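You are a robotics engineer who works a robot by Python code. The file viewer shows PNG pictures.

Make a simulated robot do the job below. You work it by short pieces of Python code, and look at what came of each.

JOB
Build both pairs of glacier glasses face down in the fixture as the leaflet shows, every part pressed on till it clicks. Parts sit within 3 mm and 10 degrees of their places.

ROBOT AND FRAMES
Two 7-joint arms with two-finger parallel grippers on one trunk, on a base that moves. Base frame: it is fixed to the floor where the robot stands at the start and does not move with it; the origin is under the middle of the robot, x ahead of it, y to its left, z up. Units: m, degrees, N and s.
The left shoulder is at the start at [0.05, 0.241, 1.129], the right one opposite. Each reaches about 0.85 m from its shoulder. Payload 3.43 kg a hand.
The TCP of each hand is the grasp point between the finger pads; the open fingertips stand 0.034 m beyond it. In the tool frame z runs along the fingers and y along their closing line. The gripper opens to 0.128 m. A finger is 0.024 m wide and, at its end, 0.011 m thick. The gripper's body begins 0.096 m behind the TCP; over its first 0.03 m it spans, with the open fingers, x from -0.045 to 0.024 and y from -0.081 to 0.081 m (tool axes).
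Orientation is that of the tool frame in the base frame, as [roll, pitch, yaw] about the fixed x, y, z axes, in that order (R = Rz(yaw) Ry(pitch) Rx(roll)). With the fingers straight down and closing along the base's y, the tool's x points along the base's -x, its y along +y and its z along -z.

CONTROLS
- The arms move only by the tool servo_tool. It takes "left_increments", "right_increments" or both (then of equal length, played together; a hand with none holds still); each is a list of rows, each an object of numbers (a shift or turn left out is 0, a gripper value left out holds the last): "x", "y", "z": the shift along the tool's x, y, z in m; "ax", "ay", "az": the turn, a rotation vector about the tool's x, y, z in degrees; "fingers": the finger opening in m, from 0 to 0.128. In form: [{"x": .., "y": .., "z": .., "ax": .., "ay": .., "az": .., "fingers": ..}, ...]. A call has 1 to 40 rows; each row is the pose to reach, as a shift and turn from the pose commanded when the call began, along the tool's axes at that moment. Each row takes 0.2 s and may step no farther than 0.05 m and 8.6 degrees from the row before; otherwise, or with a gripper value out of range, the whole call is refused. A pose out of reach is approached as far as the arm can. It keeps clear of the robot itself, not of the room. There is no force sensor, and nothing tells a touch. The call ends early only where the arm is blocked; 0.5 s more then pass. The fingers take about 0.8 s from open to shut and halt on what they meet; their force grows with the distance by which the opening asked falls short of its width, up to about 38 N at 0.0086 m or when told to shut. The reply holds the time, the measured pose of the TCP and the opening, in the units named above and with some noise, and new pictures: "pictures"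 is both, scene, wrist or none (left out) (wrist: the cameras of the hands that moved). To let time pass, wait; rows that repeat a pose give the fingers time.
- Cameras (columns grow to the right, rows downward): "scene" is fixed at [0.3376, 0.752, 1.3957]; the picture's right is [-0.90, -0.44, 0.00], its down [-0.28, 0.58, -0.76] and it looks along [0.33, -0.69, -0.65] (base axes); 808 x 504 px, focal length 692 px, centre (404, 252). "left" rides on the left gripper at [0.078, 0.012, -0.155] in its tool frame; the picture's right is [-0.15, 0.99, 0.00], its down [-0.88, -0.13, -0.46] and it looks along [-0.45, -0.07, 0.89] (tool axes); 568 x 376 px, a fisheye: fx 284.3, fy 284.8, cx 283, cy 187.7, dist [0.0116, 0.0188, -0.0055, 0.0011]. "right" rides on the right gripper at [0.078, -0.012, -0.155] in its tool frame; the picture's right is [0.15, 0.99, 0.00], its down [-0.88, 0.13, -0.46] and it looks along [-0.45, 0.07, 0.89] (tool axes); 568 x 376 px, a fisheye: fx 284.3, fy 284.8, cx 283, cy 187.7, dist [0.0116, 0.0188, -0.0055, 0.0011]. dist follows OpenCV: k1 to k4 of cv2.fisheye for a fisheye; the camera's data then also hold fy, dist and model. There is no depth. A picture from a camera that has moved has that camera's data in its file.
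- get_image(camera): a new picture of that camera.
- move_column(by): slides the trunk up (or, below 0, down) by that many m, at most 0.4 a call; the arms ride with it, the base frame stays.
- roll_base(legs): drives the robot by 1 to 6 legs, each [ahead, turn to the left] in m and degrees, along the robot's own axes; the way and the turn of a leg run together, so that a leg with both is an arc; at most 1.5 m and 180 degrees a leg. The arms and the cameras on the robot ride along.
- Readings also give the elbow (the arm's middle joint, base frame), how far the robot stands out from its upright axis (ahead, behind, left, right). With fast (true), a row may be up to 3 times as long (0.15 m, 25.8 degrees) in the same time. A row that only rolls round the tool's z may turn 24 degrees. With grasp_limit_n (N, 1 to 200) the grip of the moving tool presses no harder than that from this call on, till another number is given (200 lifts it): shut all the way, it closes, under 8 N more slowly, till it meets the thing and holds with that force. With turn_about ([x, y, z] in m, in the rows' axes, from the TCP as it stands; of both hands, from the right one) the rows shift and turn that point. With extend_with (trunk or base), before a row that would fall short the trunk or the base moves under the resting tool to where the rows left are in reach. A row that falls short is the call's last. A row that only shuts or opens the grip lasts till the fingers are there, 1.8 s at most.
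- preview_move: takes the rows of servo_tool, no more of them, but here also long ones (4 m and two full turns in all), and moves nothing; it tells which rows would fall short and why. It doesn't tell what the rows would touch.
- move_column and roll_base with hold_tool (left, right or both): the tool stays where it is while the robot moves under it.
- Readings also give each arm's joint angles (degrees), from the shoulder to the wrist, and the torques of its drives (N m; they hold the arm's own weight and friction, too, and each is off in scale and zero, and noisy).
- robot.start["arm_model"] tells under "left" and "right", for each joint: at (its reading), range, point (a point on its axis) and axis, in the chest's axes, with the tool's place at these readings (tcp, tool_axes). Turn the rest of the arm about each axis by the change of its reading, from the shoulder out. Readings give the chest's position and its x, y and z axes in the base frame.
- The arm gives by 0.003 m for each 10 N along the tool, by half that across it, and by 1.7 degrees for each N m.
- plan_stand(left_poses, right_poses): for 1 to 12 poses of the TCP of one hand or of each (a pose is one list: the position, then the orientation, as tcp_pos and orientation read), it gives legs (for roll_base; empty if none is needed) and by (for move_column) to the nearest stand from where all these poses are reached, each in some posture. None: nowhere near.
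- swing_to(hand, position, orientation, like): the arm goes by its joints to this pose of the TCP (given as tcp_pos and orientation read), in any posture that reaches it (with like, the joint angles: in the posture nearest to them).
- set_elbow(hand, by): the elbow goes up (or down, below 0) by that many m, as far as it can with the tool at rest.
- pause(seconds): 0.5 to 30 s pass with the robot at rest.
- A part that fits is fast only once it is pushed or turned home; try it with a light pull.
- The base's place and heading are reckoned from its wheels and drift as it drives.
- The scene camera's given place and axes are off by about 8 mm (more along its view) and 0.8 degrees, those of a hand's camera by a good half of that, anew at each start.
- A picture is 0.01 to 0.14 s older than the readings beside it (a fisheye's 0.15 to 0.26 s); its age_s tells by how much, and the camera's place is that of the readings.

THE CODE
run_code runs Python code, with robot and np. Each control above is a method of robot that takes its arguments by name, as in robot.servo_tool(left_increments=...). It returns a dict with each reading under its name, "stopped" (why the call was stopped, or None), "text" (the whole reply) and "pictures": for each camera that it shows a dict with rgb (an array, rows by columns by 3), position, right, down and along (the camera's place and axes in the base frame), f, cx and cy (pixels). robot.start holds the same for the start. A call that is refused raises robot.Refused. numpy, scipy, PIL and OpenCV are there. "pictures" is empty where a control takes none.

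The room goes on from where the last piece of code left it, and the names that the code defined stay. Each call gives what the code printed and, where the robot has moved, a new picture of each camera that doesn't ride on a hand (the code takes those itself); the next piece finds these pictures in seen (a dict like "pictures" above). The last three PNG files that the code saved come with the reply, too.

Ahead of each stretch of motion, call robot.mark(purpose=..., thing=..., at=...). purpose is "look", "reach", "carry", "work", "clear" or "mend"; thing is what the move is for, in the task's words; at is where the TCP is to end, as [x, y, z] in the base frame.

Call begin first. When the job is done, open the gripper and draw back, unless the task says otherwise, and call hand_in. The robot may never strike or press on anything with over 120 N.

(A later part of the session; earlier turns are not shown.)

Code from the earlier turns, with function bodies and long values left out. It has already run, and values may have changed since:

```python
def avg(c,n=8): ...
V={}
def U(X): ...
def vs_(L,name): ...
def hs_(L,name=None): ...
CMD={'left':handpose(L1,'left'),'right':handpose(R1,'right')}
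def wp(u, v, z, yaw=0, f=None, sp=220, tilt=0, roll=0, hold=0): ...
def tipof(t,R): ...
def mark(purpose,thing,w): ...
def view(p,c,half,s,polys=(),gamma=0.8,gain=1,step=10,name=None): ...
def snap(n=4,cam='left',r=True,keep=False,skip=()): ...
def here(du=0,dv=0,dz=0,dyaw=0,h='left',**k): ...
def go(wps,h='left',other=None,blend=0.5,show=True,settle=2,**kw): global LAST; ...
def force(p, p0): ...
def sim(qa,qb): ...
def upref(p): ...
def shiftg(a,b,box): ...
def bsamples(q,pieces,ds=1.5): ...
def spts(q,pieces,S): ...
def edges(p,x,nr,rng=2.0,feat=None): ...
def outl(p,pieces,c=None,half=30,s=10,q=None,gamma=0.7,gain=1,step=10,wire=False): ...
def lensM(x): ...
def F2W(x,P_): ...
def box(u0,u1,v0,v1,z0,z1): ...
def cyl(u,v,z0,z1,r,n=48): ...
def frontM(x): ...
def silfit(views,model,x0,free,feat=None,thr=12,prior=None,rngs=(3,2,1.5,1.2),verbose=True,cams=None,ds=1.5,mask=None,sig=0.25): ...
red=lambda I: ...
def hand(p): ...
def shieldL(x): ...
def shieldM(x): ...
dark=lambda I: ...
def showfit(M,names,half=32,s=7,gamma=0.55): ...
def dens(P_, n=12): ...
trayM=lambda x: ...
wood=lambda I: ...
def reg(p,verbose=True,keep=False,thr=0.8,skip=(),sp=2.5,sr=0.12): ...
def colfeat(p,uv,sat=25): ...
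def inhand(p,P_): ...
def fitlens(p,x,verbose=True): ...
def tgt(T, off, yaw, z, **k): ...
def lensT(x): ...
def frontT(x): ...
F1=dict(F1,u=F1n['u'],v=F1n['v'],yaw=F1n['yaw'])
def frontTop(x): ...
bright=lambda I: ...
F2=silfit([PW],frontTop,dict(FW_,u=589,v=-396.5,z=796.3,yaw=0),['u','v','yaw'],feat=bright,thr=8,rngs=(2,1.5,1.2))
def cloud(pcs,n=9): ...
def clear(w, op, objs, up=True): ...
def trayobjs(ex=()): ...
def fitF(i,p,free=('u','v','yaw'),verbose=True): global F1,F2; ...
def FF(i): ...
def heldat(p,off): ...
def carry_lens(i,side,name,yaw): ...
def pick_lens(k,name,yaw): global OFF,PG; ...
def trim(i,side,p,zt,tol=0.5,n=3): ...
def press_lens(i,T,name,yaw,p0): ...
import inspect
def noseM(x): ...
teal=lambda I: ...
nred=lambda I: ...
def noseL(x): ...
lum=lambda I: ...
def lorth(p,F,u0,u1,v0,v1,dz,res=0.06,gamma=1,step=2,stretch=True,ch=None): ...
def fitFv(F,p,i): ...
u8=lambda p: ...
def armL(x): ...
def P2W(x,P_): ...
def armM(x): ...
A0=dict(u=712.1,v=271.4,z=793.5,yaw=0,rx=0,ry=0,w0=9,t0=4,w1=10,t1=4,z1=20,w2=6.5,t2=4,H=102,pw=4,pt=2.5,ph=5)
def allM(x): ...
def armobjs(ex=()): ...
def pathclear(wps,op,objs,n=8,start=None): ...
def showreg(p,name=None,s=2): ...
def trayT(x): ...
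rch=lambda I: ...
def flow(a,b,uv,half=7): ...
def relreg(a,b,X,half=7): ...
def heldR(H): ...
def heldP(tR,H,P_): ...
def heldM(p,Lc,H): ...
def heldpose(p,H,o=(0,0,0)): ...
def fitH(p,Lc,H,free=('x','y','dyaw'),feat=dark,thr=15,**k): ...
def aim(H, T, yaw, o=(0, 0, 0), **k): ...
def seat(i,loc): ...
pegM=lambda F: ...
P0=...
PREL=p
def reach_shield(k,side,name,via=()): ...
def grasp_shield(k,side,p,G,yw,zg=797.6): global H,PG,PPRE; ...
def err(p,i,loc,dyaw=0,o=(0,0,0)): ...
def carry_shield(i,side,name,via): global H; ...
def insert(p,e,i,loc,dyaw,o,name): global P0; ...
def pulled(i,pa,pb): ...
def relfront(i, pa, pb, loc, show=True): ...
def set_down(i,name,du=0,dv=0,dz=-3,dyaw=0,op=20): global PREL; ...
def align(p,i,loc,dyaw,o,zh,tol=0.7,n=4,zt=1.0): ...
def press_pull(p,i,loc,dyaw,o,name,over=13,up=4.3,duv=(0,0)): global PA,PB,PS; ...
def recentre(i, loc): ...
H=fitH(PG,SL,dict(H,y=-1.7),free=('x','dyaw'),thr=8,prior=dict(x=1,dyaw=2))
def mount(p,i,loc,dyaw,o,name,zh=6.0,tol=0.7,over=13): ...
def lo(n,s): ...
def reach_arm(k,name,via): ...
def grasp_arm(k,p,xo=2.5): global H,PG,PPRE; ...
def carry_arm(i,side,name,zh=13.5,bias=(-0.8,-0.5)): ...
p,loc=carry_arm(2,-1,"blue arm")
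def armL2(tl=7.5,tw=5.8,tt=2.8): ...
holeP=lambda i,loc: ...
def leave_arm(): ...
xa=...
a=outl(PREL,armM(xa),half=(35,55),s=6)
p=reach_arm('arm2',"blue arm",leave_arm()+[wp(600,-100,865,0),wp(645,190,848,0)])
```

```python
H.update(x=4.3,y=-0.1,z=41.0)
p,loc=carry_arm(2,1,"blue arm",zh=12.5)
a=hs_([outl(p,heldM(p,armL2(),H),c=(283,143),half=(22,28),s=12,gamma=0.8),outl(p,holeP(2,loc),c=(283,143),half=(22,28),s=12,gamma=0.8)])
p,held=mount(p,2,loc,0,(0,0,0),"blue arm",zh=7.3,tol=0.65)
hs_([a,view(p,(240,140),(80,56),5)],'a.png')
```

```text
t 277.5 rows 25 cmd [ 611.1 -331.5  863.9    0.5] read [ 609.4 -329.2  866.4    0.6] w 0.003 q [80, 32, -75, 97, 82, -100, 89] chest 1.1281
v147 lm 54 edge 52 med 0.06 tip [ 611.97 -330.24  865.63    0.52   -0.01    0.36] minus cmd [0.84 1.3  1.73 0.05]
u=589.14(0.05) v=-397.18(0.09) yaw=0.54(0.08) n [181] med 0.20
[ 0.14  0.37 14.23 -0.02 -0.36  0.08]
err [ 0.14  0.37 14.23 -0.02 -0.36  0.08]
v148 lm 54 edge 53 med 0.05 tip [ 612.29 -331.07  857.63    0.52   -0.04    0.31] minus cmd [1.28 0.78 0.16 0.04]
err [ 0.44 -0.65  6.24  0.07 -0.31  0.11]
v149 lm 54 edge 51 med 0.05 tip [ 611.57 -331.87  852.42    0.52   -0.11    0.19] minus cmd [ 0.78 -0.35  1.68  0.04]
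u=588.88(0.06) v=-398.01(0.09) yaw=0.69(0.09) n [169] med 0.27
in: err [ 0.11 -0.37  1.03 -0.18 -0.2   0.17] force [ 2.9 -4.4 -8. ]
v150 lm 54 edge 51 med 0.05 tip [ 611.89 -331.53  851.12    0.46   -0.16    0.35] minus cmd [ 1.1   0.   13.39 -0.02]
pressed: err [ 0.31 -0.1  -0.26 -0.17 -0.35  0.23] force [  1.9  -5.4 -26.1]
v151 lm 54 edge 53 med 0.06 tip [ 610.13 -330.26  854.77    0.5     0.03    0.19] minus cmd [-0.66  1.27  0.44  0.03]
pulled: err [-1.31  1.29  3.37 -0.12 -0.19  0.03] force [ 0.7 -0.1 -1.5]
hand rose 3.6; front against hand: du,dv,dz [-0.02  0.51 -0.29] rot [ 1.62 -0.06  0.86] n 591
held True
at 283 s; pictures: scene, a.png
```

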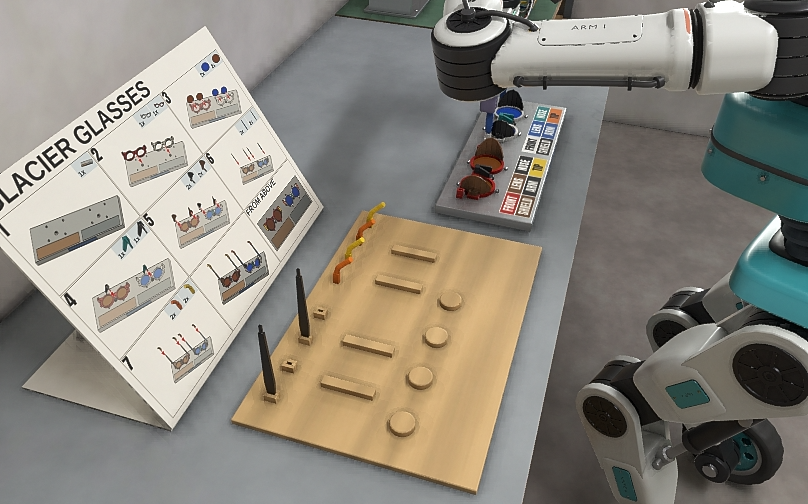

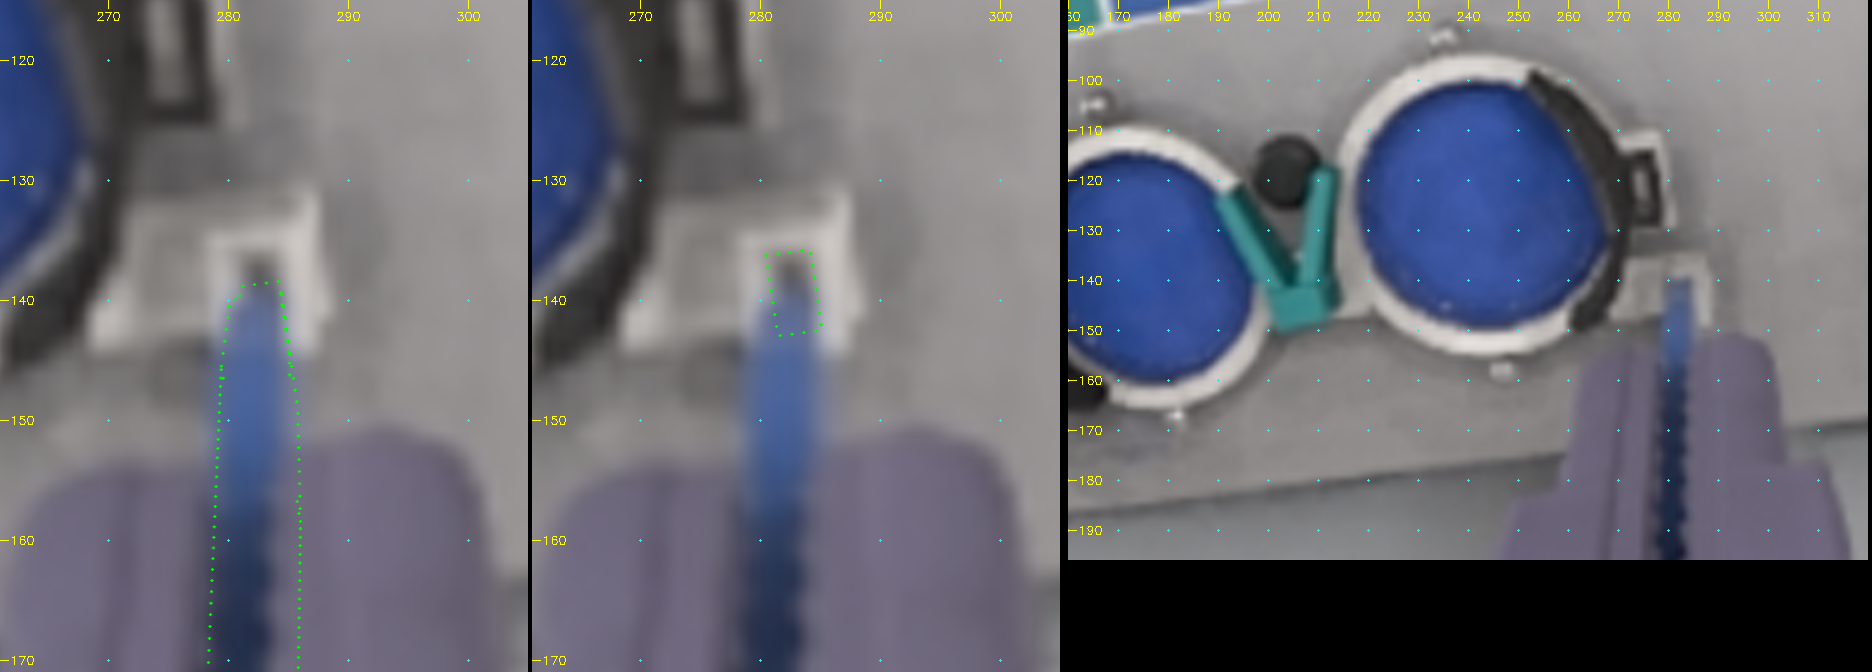

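```python
rc=recentre(2,loc); print(rc); rc['du']=max(rc['du'],1.0)
set_down(2,"blue arm",**rc)
xa=silfit([PREL],armM,dict(A0,u=U(F2W(F2,loc))[0],v=U(F2W(F2,loc))[1],z=810.4,yaw=F2['yaw']),['rx','ry'],feat=lum,thr=8,ds=1.5,rngs=(3,2,1.2)); a=outl(PREL,armM(xa),half=(35,55),s=6)
p=reach_arm('arm3',"black arm",leave_arm()+[wp(600,-100,865,0),wp(645,145,848,0)])
hs_([a,showreg(p)],'a.png');
```

```text
{'du': 0.8, 'dv': -0.29530118911816317, 'dz': np.float64(-4.544967045757312)}
t 284.5 w 0.0203 
v152 lm 54 edge 51 med 0.05 tip [ 613.25 -330.12  849.4     0.42    0.06    0.11] minus cmd [ 1.46  1.7  -0.38 -0.06]
u=589.28(0.05) v=-396.77(0.08) yaw=0.32(0.08) n [178] med 0.23
rx=-0.02(0.03) ry=0.40(0.11) n [78] med 0.25
{'arm3': 8.2, 'arm2': 12.7, 'arm4': 12.7}
t 288.7 rows 21 cmd [702.2 181.5 834.5  -0. ] read [697.7 182.5 836.2  -0.1] w 0.0203 q [68, 95, -74, 82, 93, -84, 13] chest 1.1295
v153 lm 1 edge 190 med 0.11 tip [701.19 181.85 833.44  -0.11  -0.07  -0.06] minus cmd [-1.01  0.3  -1.06 -0.11]
[-11.06  -0.32  38.38]
tray 98 mean -0.01 med|.| 0.10; arm1 49 mean 0.09 med|.| 0.11; arm3 43 mean -0.37 med|.| 0.29;
at 289 s; pictures: scene, a.png
```

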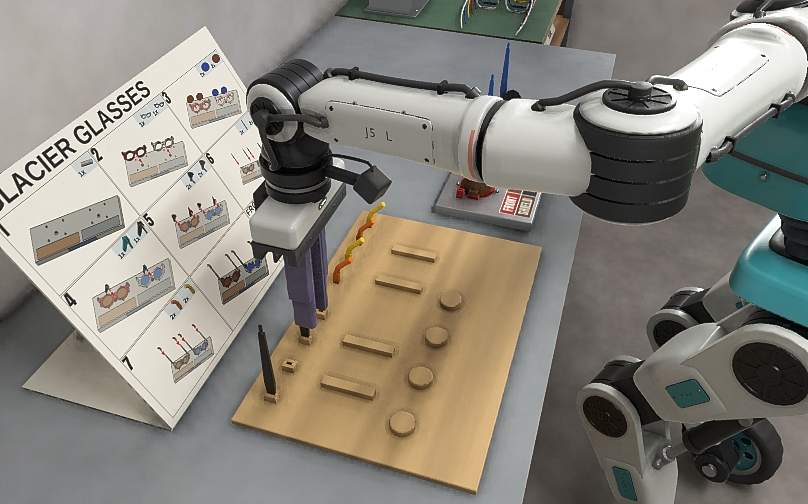

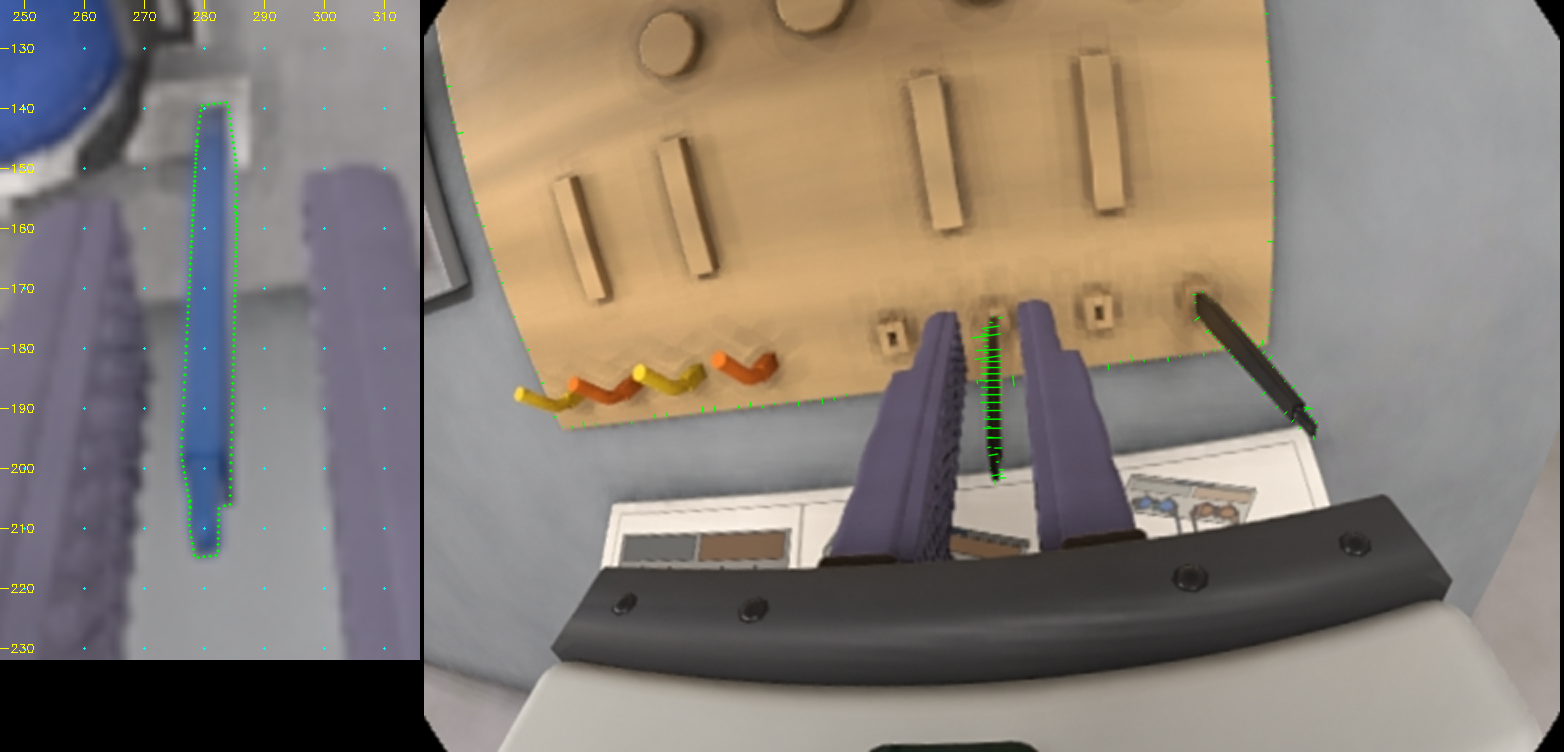

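```python
grasp_arm('arm3',p)
```

```text
v154 lm 1 edge 167 med 0.11 tip [713.44 180.95 836.24  -0.14   0.03  -0.1 ] minus cmd [-1.26 -0.7   1.24 -0.14]
[ 1.27  0.52 41.19]
t 291.2 w 0.0029 
v155 lm 1 edge 149 med 0.09 tip [713.84 181.25 836.12  -0.13   0.02  -0.1 ] minus cmd [-0.86 -0.41  1.12 -0.13]
in hand [ 1.66  0.23 41.07]
{'x': np.float64(1.6551480969932058), 'y': 0.0, 'z': np.float64(41.07380658621331), 'dyaw': 0.0, 'rx': 0.0, 'ry': np.float64(0.02373541019917223)} [712.2  181.32 795.05  -0.13   0.1   -0.  ]
at 291 s; pictures: scene, a.png
```

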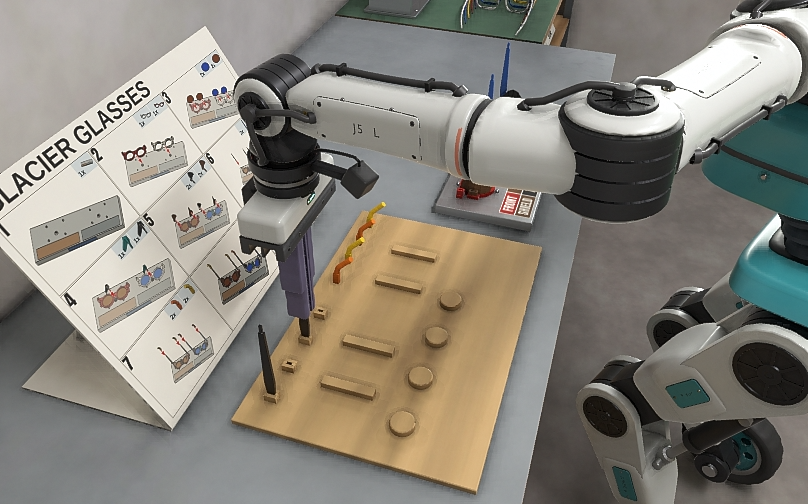

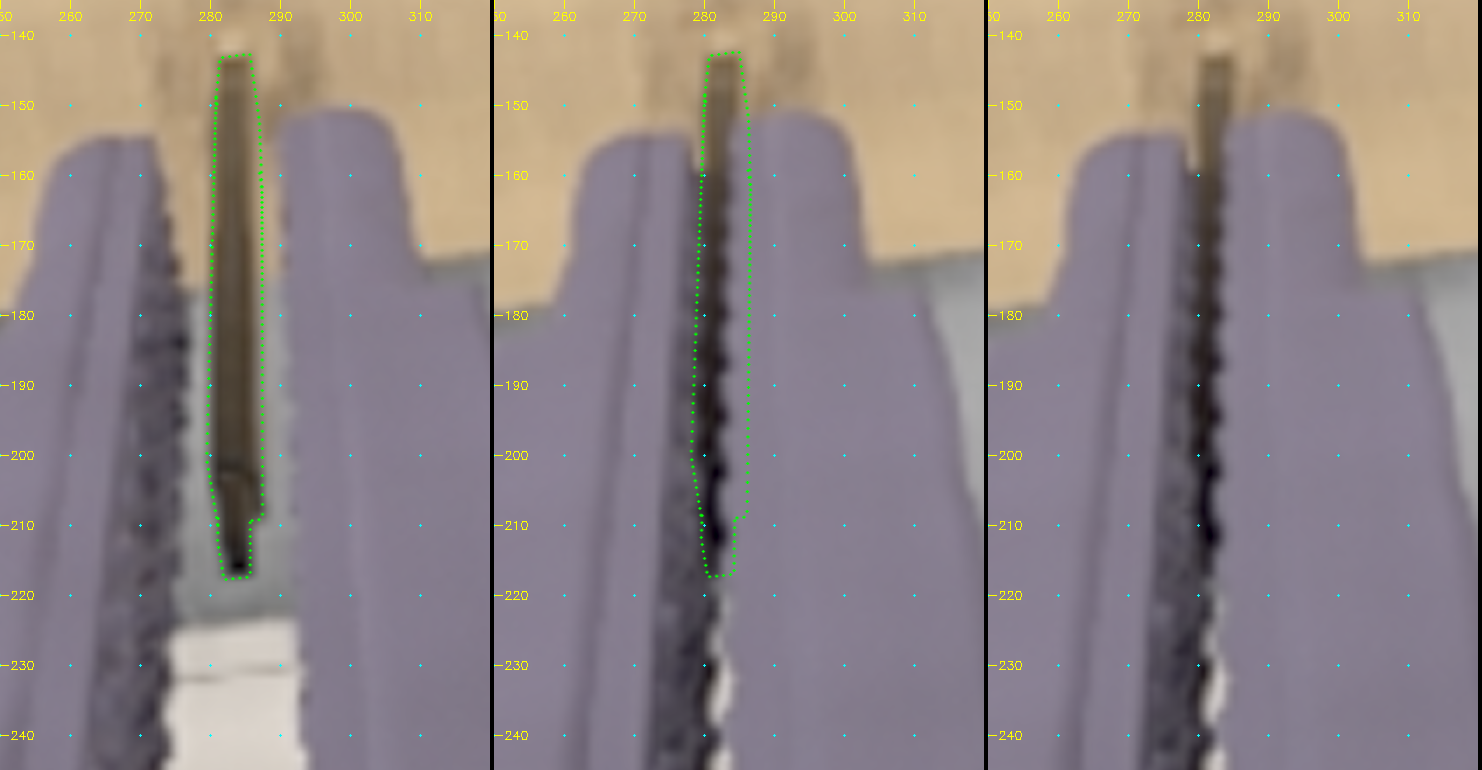

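```python
H.update(x=1.5,y=0.0,z=41.1)
p,loc=carry_arm(1,-1,"black arm",zh=11.5,bias=(-1.0,-0.8))
a=hs_([outl(p,heldM(p,armL2(),H),c=(283,143),half=(22,28),s=12,gamma=0.7),outl(p,holeP(1,loc),c=(283,143),half=(22,28),s=12,gamma=0.7)])
p,held=mount(p,1,loc,0,(0,0,0),"black arm",zh=7.3,tol=0.65)
hs_([a,view(p,(320,140),(80,56),5)],'a.png')
```

```text
t 295.9 rows 23 cmd [ 609.3 -286.7  863.     0.1] read [ 606.5 -286.1  865.    -0.1] w 0.0029 q [78, 40, -73, 104, 83, -101, 87] chest 1.1255
v156 lm 54 edge 58 med 0.06 tip [ 609.9  -286.59  864.15   -0.11    0.01   -0.09] minus cmd [ 0.6   0.08  1.15 -0.19]
u=589.72(0.05) v=-219.97(0.08) yaw=-0.11(0.07) n [183] med 0.18
[-0.18 -0.52 12.65 -0.01  0.09  0.02]
err [-0.18 -0.52 12.65 -0.01  0.09  0.02]
v157 lm 54 edge 56 med 0.05 tip [ 609.96 -286.79  859.07   -0.14   -0.     -0.04] minus cmd [ 0.5  -0.55  0.91 -0.22]
err [-0.09 -0.71  7.57  0.01  0.04  0.03]
v158 lm 54 edge 57 med 0.06 tip [ 609.62 -285.78  859.12   -0.16   -0.01   -0.04] minus cmd [ 0.11  0.07  1.27 -0.24]
err [-0.52  0.27  7.62 -0.05  0.04  0.03]
v159 lm 54 edge 56 med 0.05 tip [ 610.16 -286.42  851.87   -0.12   -0.08   -0.1 ] minus cmd [ 0.39 -0.44  2.14 -0.2 ]
u=590.08(0.05) v=-220.16(0.07) yaw=-0.65(0.07) n [188] med 0.17
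in: err [0.27 0.02 0.37 0.53 0.1  0.11] force [-0.6 -0.3 -4. ]
v160 lm 54 edge 56 med 0.05 tip [ 610.24 -286.62  851.29   -0.15   -0.11   -0.17] minus cmd [ 0.48 -0.64 14.56 -0.23]
pressed: err [ 0.28 -0.12 -0.21  0.6   0.17  0.13] force [  0.8  -2.2 -26.2]
v161 lm 54 edge 57 med 0.05 tip [ 610.85 -285.88  854.88   -0.04   -0.15    0.02] minus cmd [ 1.09  0.1   1.55 -0.12]
pulled: err [ 0.86  0.47  3.39  0.71 -0.02  0.17] force [-2.8  2.5  2.9]
hand rose 3.6; front against hand: du,dv,dz [ 0.   -0.01 -0.01] rot [-0.9  -0.02  0.36] n 612
held True
at 302 s; pictures: scene, a.png
```

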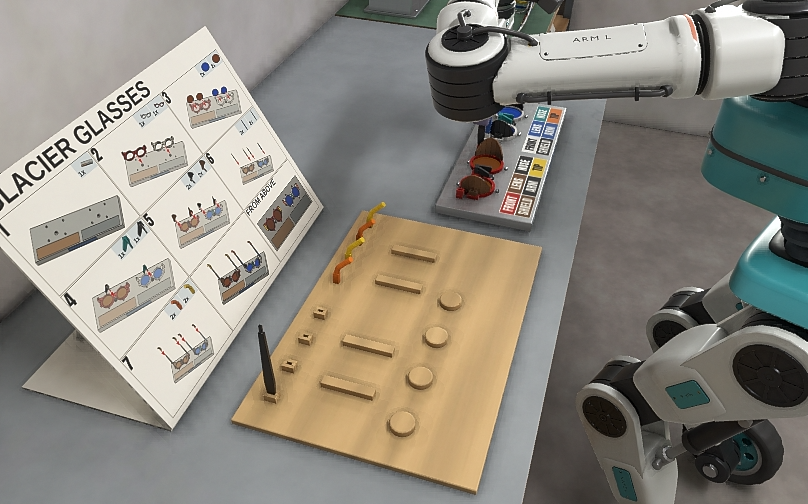

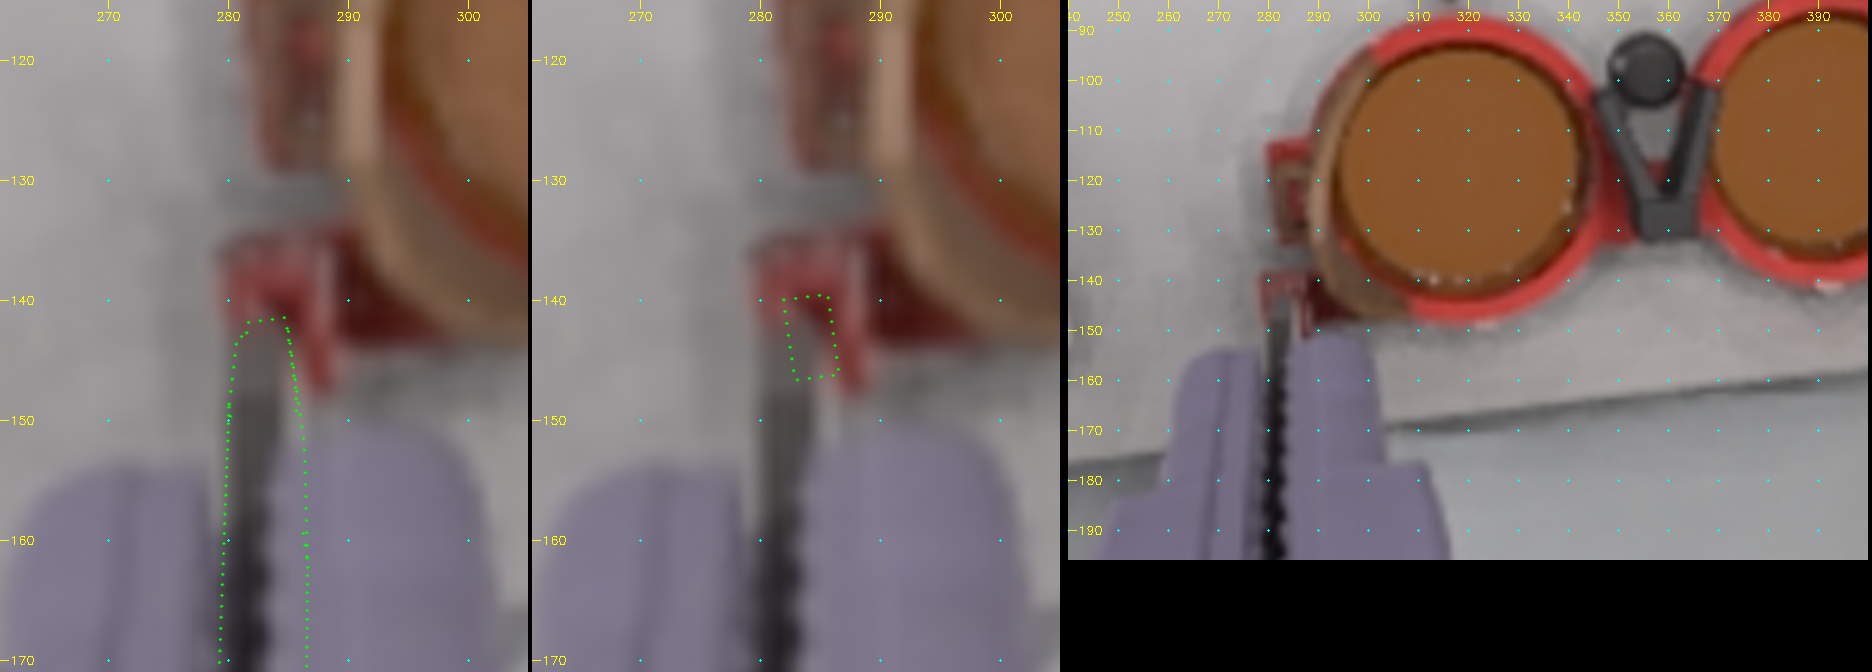

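```python
rc=recentre(1,loc); print(rc); rc.update(du=-1.2,dv=1.1)
set_down(1,"black arm",op=17,**rc)
xa=silfit([PREL],armM,dict(A0,u=U(F2W(F1,loc))[0],v=U(F2W(F1,loc))[1],z=810.4,yaw=F1['yaw']),['rx','ry'],feat=lum,thr=8,ds=1.5,rngs=(3,2,1.2)); a=outl(PREL,armM(xa),half=(35,55),s=6)
p=reach_arm('arm1',"black arm",leave_arm()+[wp(600,-80,865,0),wp(645,235,848,0)])
hs_([a,showreg(p)],'a.png');
```

```text
{'du': -0.6591866325352839, 'dv': 0.7408404137350885, 'dz': np.float64(-4.496647282381128)}
t 304.0 w 0.0171 
v162 lm 54 edge 56 med 0.04 tip [ 609.66 -285.7   851.08   -0.15    0.01   -0.04] minus cmd [ 1.1  -0.82  2.25 -0.23]
u=589.89(0.05) v=-219.76(0.08) yaw=-0.46(0.07) n [186] med 0.17
rx=-0.24(0.04) ry=0.51(0.10) n [84] med 0.32
{'arm1': 8.2, 'arm2': 12.7}
t 308.5 rows 22 cmd [702.2 271.6 834.5  -0. ] read [697.3 271.8 832.9  -0.1] w 0.0171 q [64, 95, -73, 66, 96, -83, -4] chest 1.1285
v163 lm 1 edge 108 med 0.13 tip [700.38 272.17 831.65  -0.09   0.1   -0.05] minus cmd [-1.82  0.62 -2.85 -0.09]
[-11.76  -0.64  36.62]
tray 72 mean 0.01 med|.| 0.11; arm1 39 mean -0.38 med|.| 0.26;
at 309 s; pictures: scene, a.png
```

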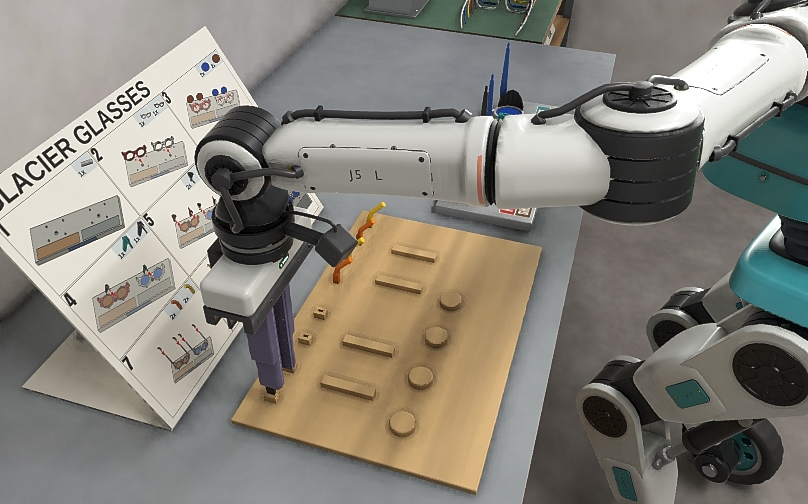

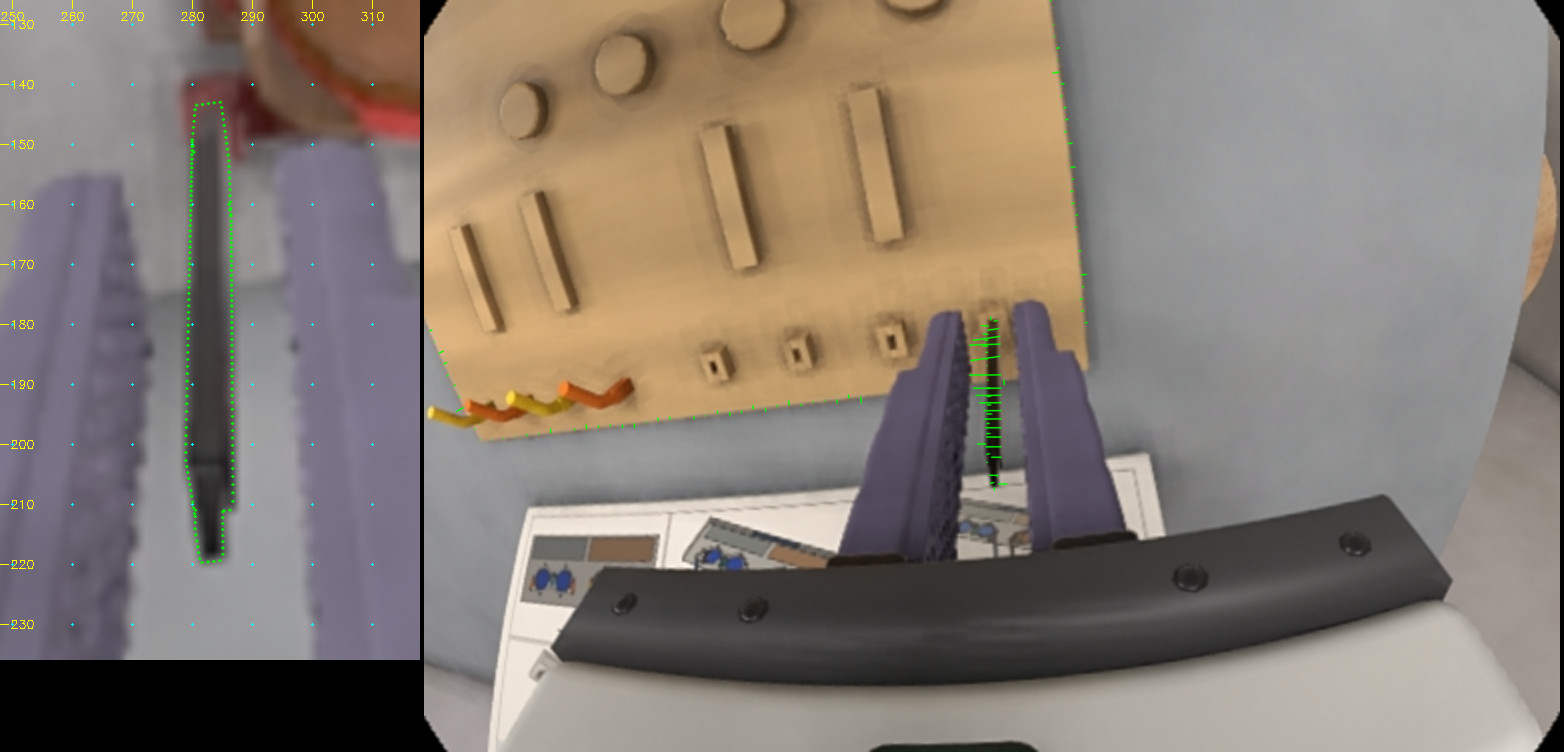

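```python
src=inspect.getsource(grasp_arm).replace("x['v']+0.35*(c[1]-x['v'])","x['v']+0.35*(c[1]-x['v'])+0.7"); exec(src)
grasp_arm('arm1',p)
```

```text
v164 lm 1 edge 101 med 0.13 tip [714.6  271.45 836.02  -0.19   0.15  -0.02] minus cmd [-0.1  -1.02  1.02 -0.19]
[ 2.51  0.08 40.97]
t 310.6 w 0.0031 
v165 lm 1 edge 79 med 0.13 tip [714.67 271.45 836.03  -0.21   0.15  -0.06] minus cmd [-0.03 -1.01  1.03 -0.21]
in hand [ 2.58  0.05 40.97]
{'x': np.float64(2.576859122361682), 'y': 0.0, 'z': np.float64(40.9736991848474), 'dyaw': 0.0, 'rx': 0.0, 'ry': np.float64(0.15427260325980446)} [712.2  271.5  795.05  -0.21   0.06  -0.  ]
at 311 s; pictures: scene, a.png
```

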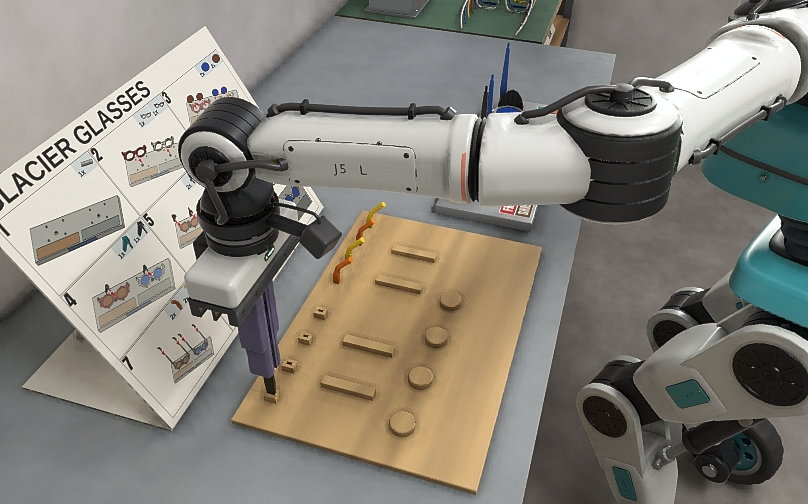

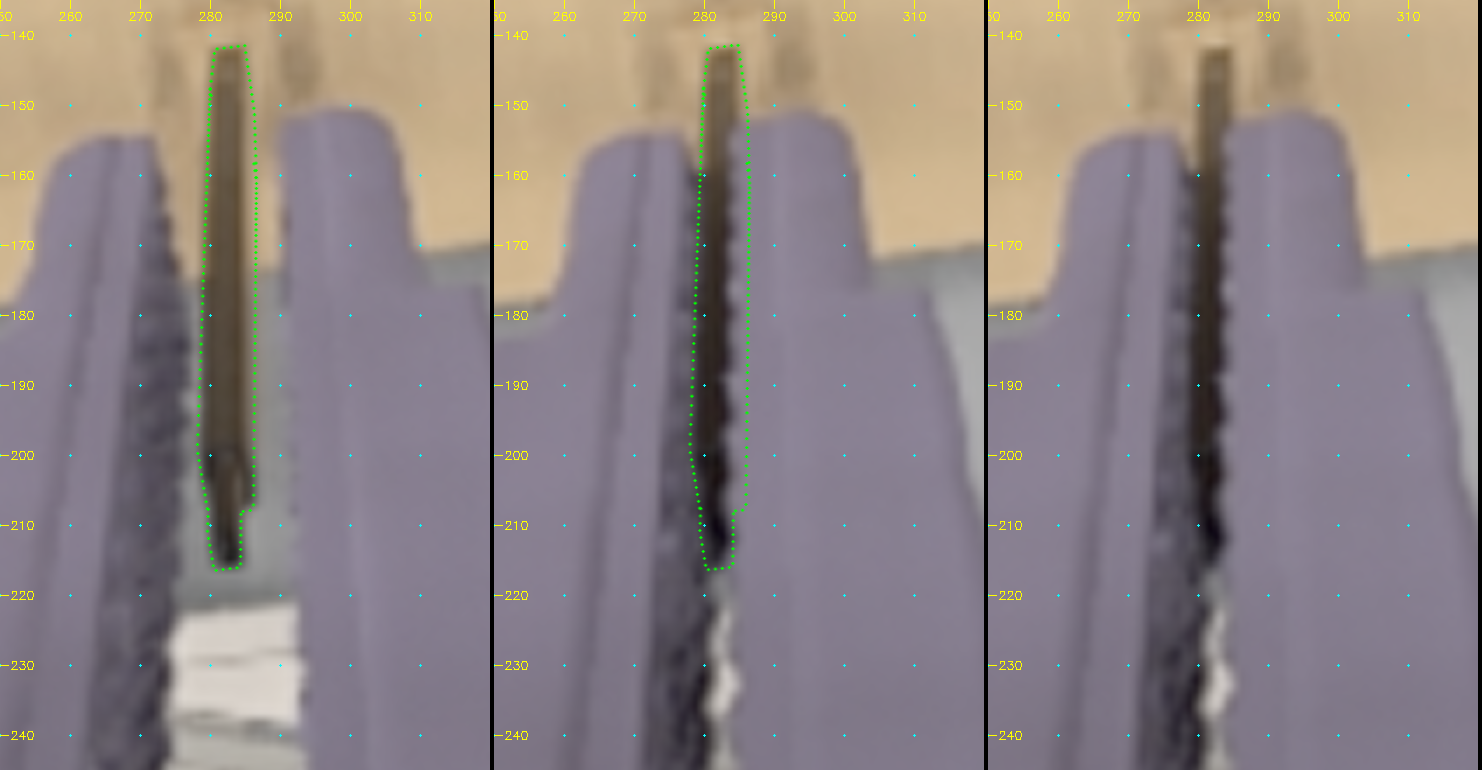

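```python
H.update(x=2.55,y=0.0,z=41.0)
p,loc=carry_arm(1,1,"black arm",zh=10.8,bias=(-0.7,-0.3))
a=hs_([outl(p,heldM(p,armL2(),H),c=(283,143),half=(22,28),s=12,gamma=0.7),outl(p,holeP(1,loc),c=(283,143),half=(22,28),s=12,gamma=0.7)])
p,held=mount(p,1,loc,0,(0,0,0),"black arm",zh=7.3,tol=0.72)
hs_([a,view(p,(240,140),(80,56),5)],'a.png')
```

```text
t 315.1 rows 22 cmd [ 611.3 -154.2  862.2   -0.5] read [ 610.3 -152.1  865.1   -0.1] w 0.003 q [73, 65, -68, 117, 86, -99, 76] chest 1.1286
v166 lm 53 edge 76 med 0.09 tip [ 612.63 -152.52  863.64   -0.16    0.08   -0.02] minus cmd [1.36 1.71 1.44 0.3 ]
u=589.95(0.05) v=-219.70(0.07) yaw=-0.36(0.07) n [203] med 0.15
[ 0.77  1.32 12.23  0.2   0.02  0.08]
err [ 0.77  1.32 12.23  0.2   0.02  0.08]
v167 lm 54 edge 75 med 0.09 tip [ 612.25 -154.88  858.38   -0.19    0.07   -0.02] minus cmd [1.64 0.47 0.62 0.27]
err [ 0.5  -0.91  6.98  0.1   0.02  0.08]
v168 lm 53 edge 76 med 0.09 tip [ 610.89 -154.08  857.87   -0.17    0.11   -0.01] minus cmd [ 0.56  0.78 -0.22  0.29]
err [-0.73  0.08  6.46  0.16  0.01  0.04]
v169 lm 54 edge 76 med 0.08 tip [ 612.07 -153.8   859.04   -0.14    0.12    0.01] minus cmd [1.33 1.1  0.11 0.32]
err [ 0.46  0.28  7.63  0.14 -0.01  0.03]
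v170 lm 53 edge 74 med 0.09 tip [ 611.94 -154.79  852.71   -0.17    0.23   -0.11] minus cmd [1.43 0.26 1.92 0.29]
u=589.75(0.05) v=-220.17(0.07) yaw=-0.79(0.07) n [208] med 0.18
in: err [-0.11 -0.27  1.3   0.62  0.11 -0.08] force [-1.5  1.7 -1.6]
v171 lm 53 edge 77 med 0.08 tip [ 612.02 -154.44  851.38   -0.17    0.24   -0.02] minus cmd [ 1.52  0.6  13.58  0.29]
pressed: err [-0.01  0.03 -0.03  0.55  0.02 -0.09] force [  3.1  -3.7 -32.2]
v172 lm 52 edge 76 med 0.08 tip [ 612.21 -155.05  854.47   -0.24    0.07   -0.29] minus cmd [ 1.7  -0.    0.08  0.22]
pulled: err [ 0.05 -0.38  3.07  0.48  0.29  0.09] force [0.5 0.3 1.7]
hand rose 3.1; front against hand: du,dv,dz [ 0.01  0.01 -0.  ] rot [ 0.78 -0.12 -0.17] n 598
held True
at 322 s; pictures: scene, a.png
```

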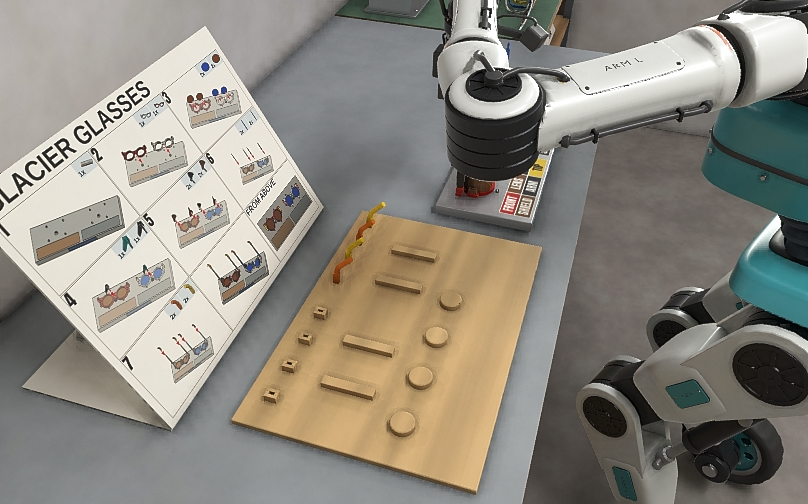

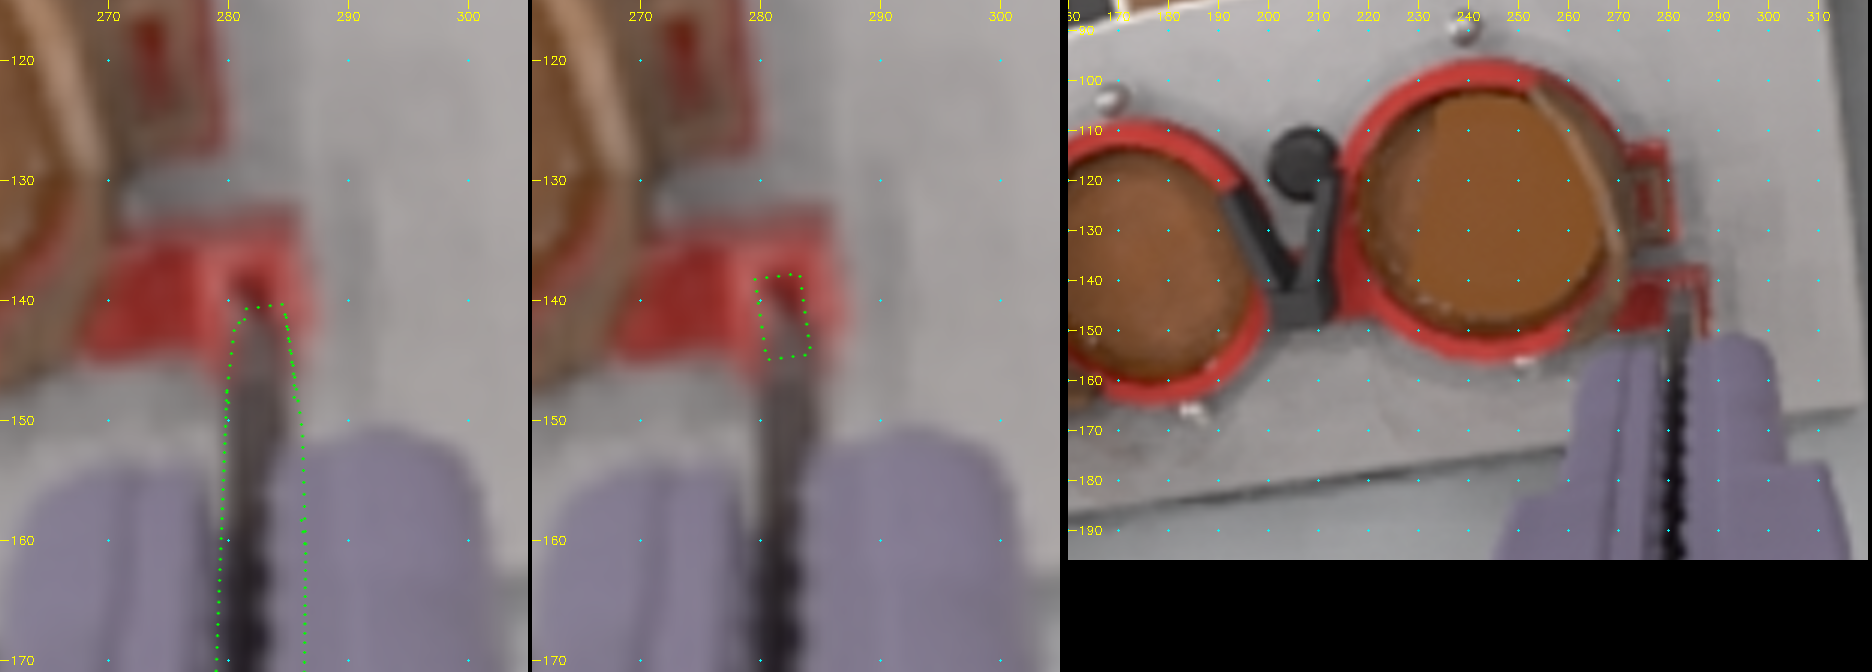

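```python
mark("work","black arm: set the front back down",here(du=-1.5,dv=2.3,dz=-4))
go([here(du=-1.5,dv=2.3,dz=-1.5,sp=10),here(du=-1.5,dv=2.5,dz=-4.0,sp=10)],blend=0.15,settle=2,show=False)
p=snap(4); fitF(1,p); print(err(p,1,loc).round(2),force(p,P0))
```

```text
v173 lm 52 edge 76 med 0.10 tip [ 610.66 -152.95  852.73   -0.14    0.09    0.04] minus cmd [ 1.65 -0.4   2.34  0.32]
u=588.84(0.05) v=-219.02(0.07) yaw=-0.55(0.08) n [200] med 0.16
[-0.29  0.24  1.33  0.42 -0.04  0.06] [-0.8  0.8 -1.6]
at 324 s; pictures: scene
```

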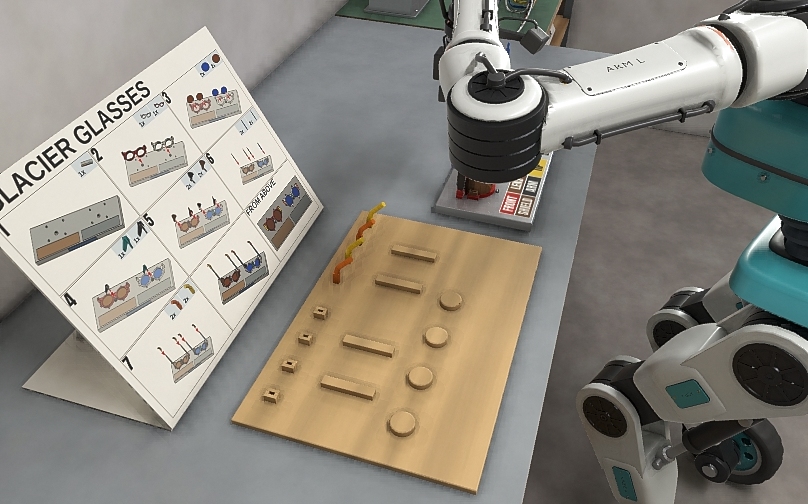

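```python
set_down(1,"black arm",du=0,dv=0.2,dz=-1.5,op=18)
xa=silfit([PREL],armM,dict(A0,u=U(F2W(F1,loc))[0],v=U(F2W(F1,loc))[1],z=810.4,yaw=F1['yaw']),['rx','ry'],feat=lum,thr=8,ds=1.5,rngs=(3,2,1.2))
S9=avg('scene',10); S9.update(cam='scene',ep=1,name='S9')
vs_([hs_([view(S9,(705,10,810),(35,48),7),view(V['v132'],(705,10,810),(85,48),7)]),hs_([view(V['v72'],(705,10,810),(45,48),7),view(V['v1'],(705,50,810),(45,48),7),view(V['v153'],(705,50,810),(40,48),7)])],'a.png')
```

```text
t 325.0 w 0.0183 
v174 lm 51 edge 69 med 0.10 tip [ 610.51 -153.08  850.83   -0.6     0.2    -0.  ] minus cmd [ 1.5  -0.73  1.93 -0.14]
u=588.82(0.05) v=-219.03(0.06) yaw=-0.60(0.07) n [206] med 0.16
rx=-0.11(0.03) ry=-0.04(0.11) n [78] med 0.25
at 325 s; pictures: scene, a.png
```

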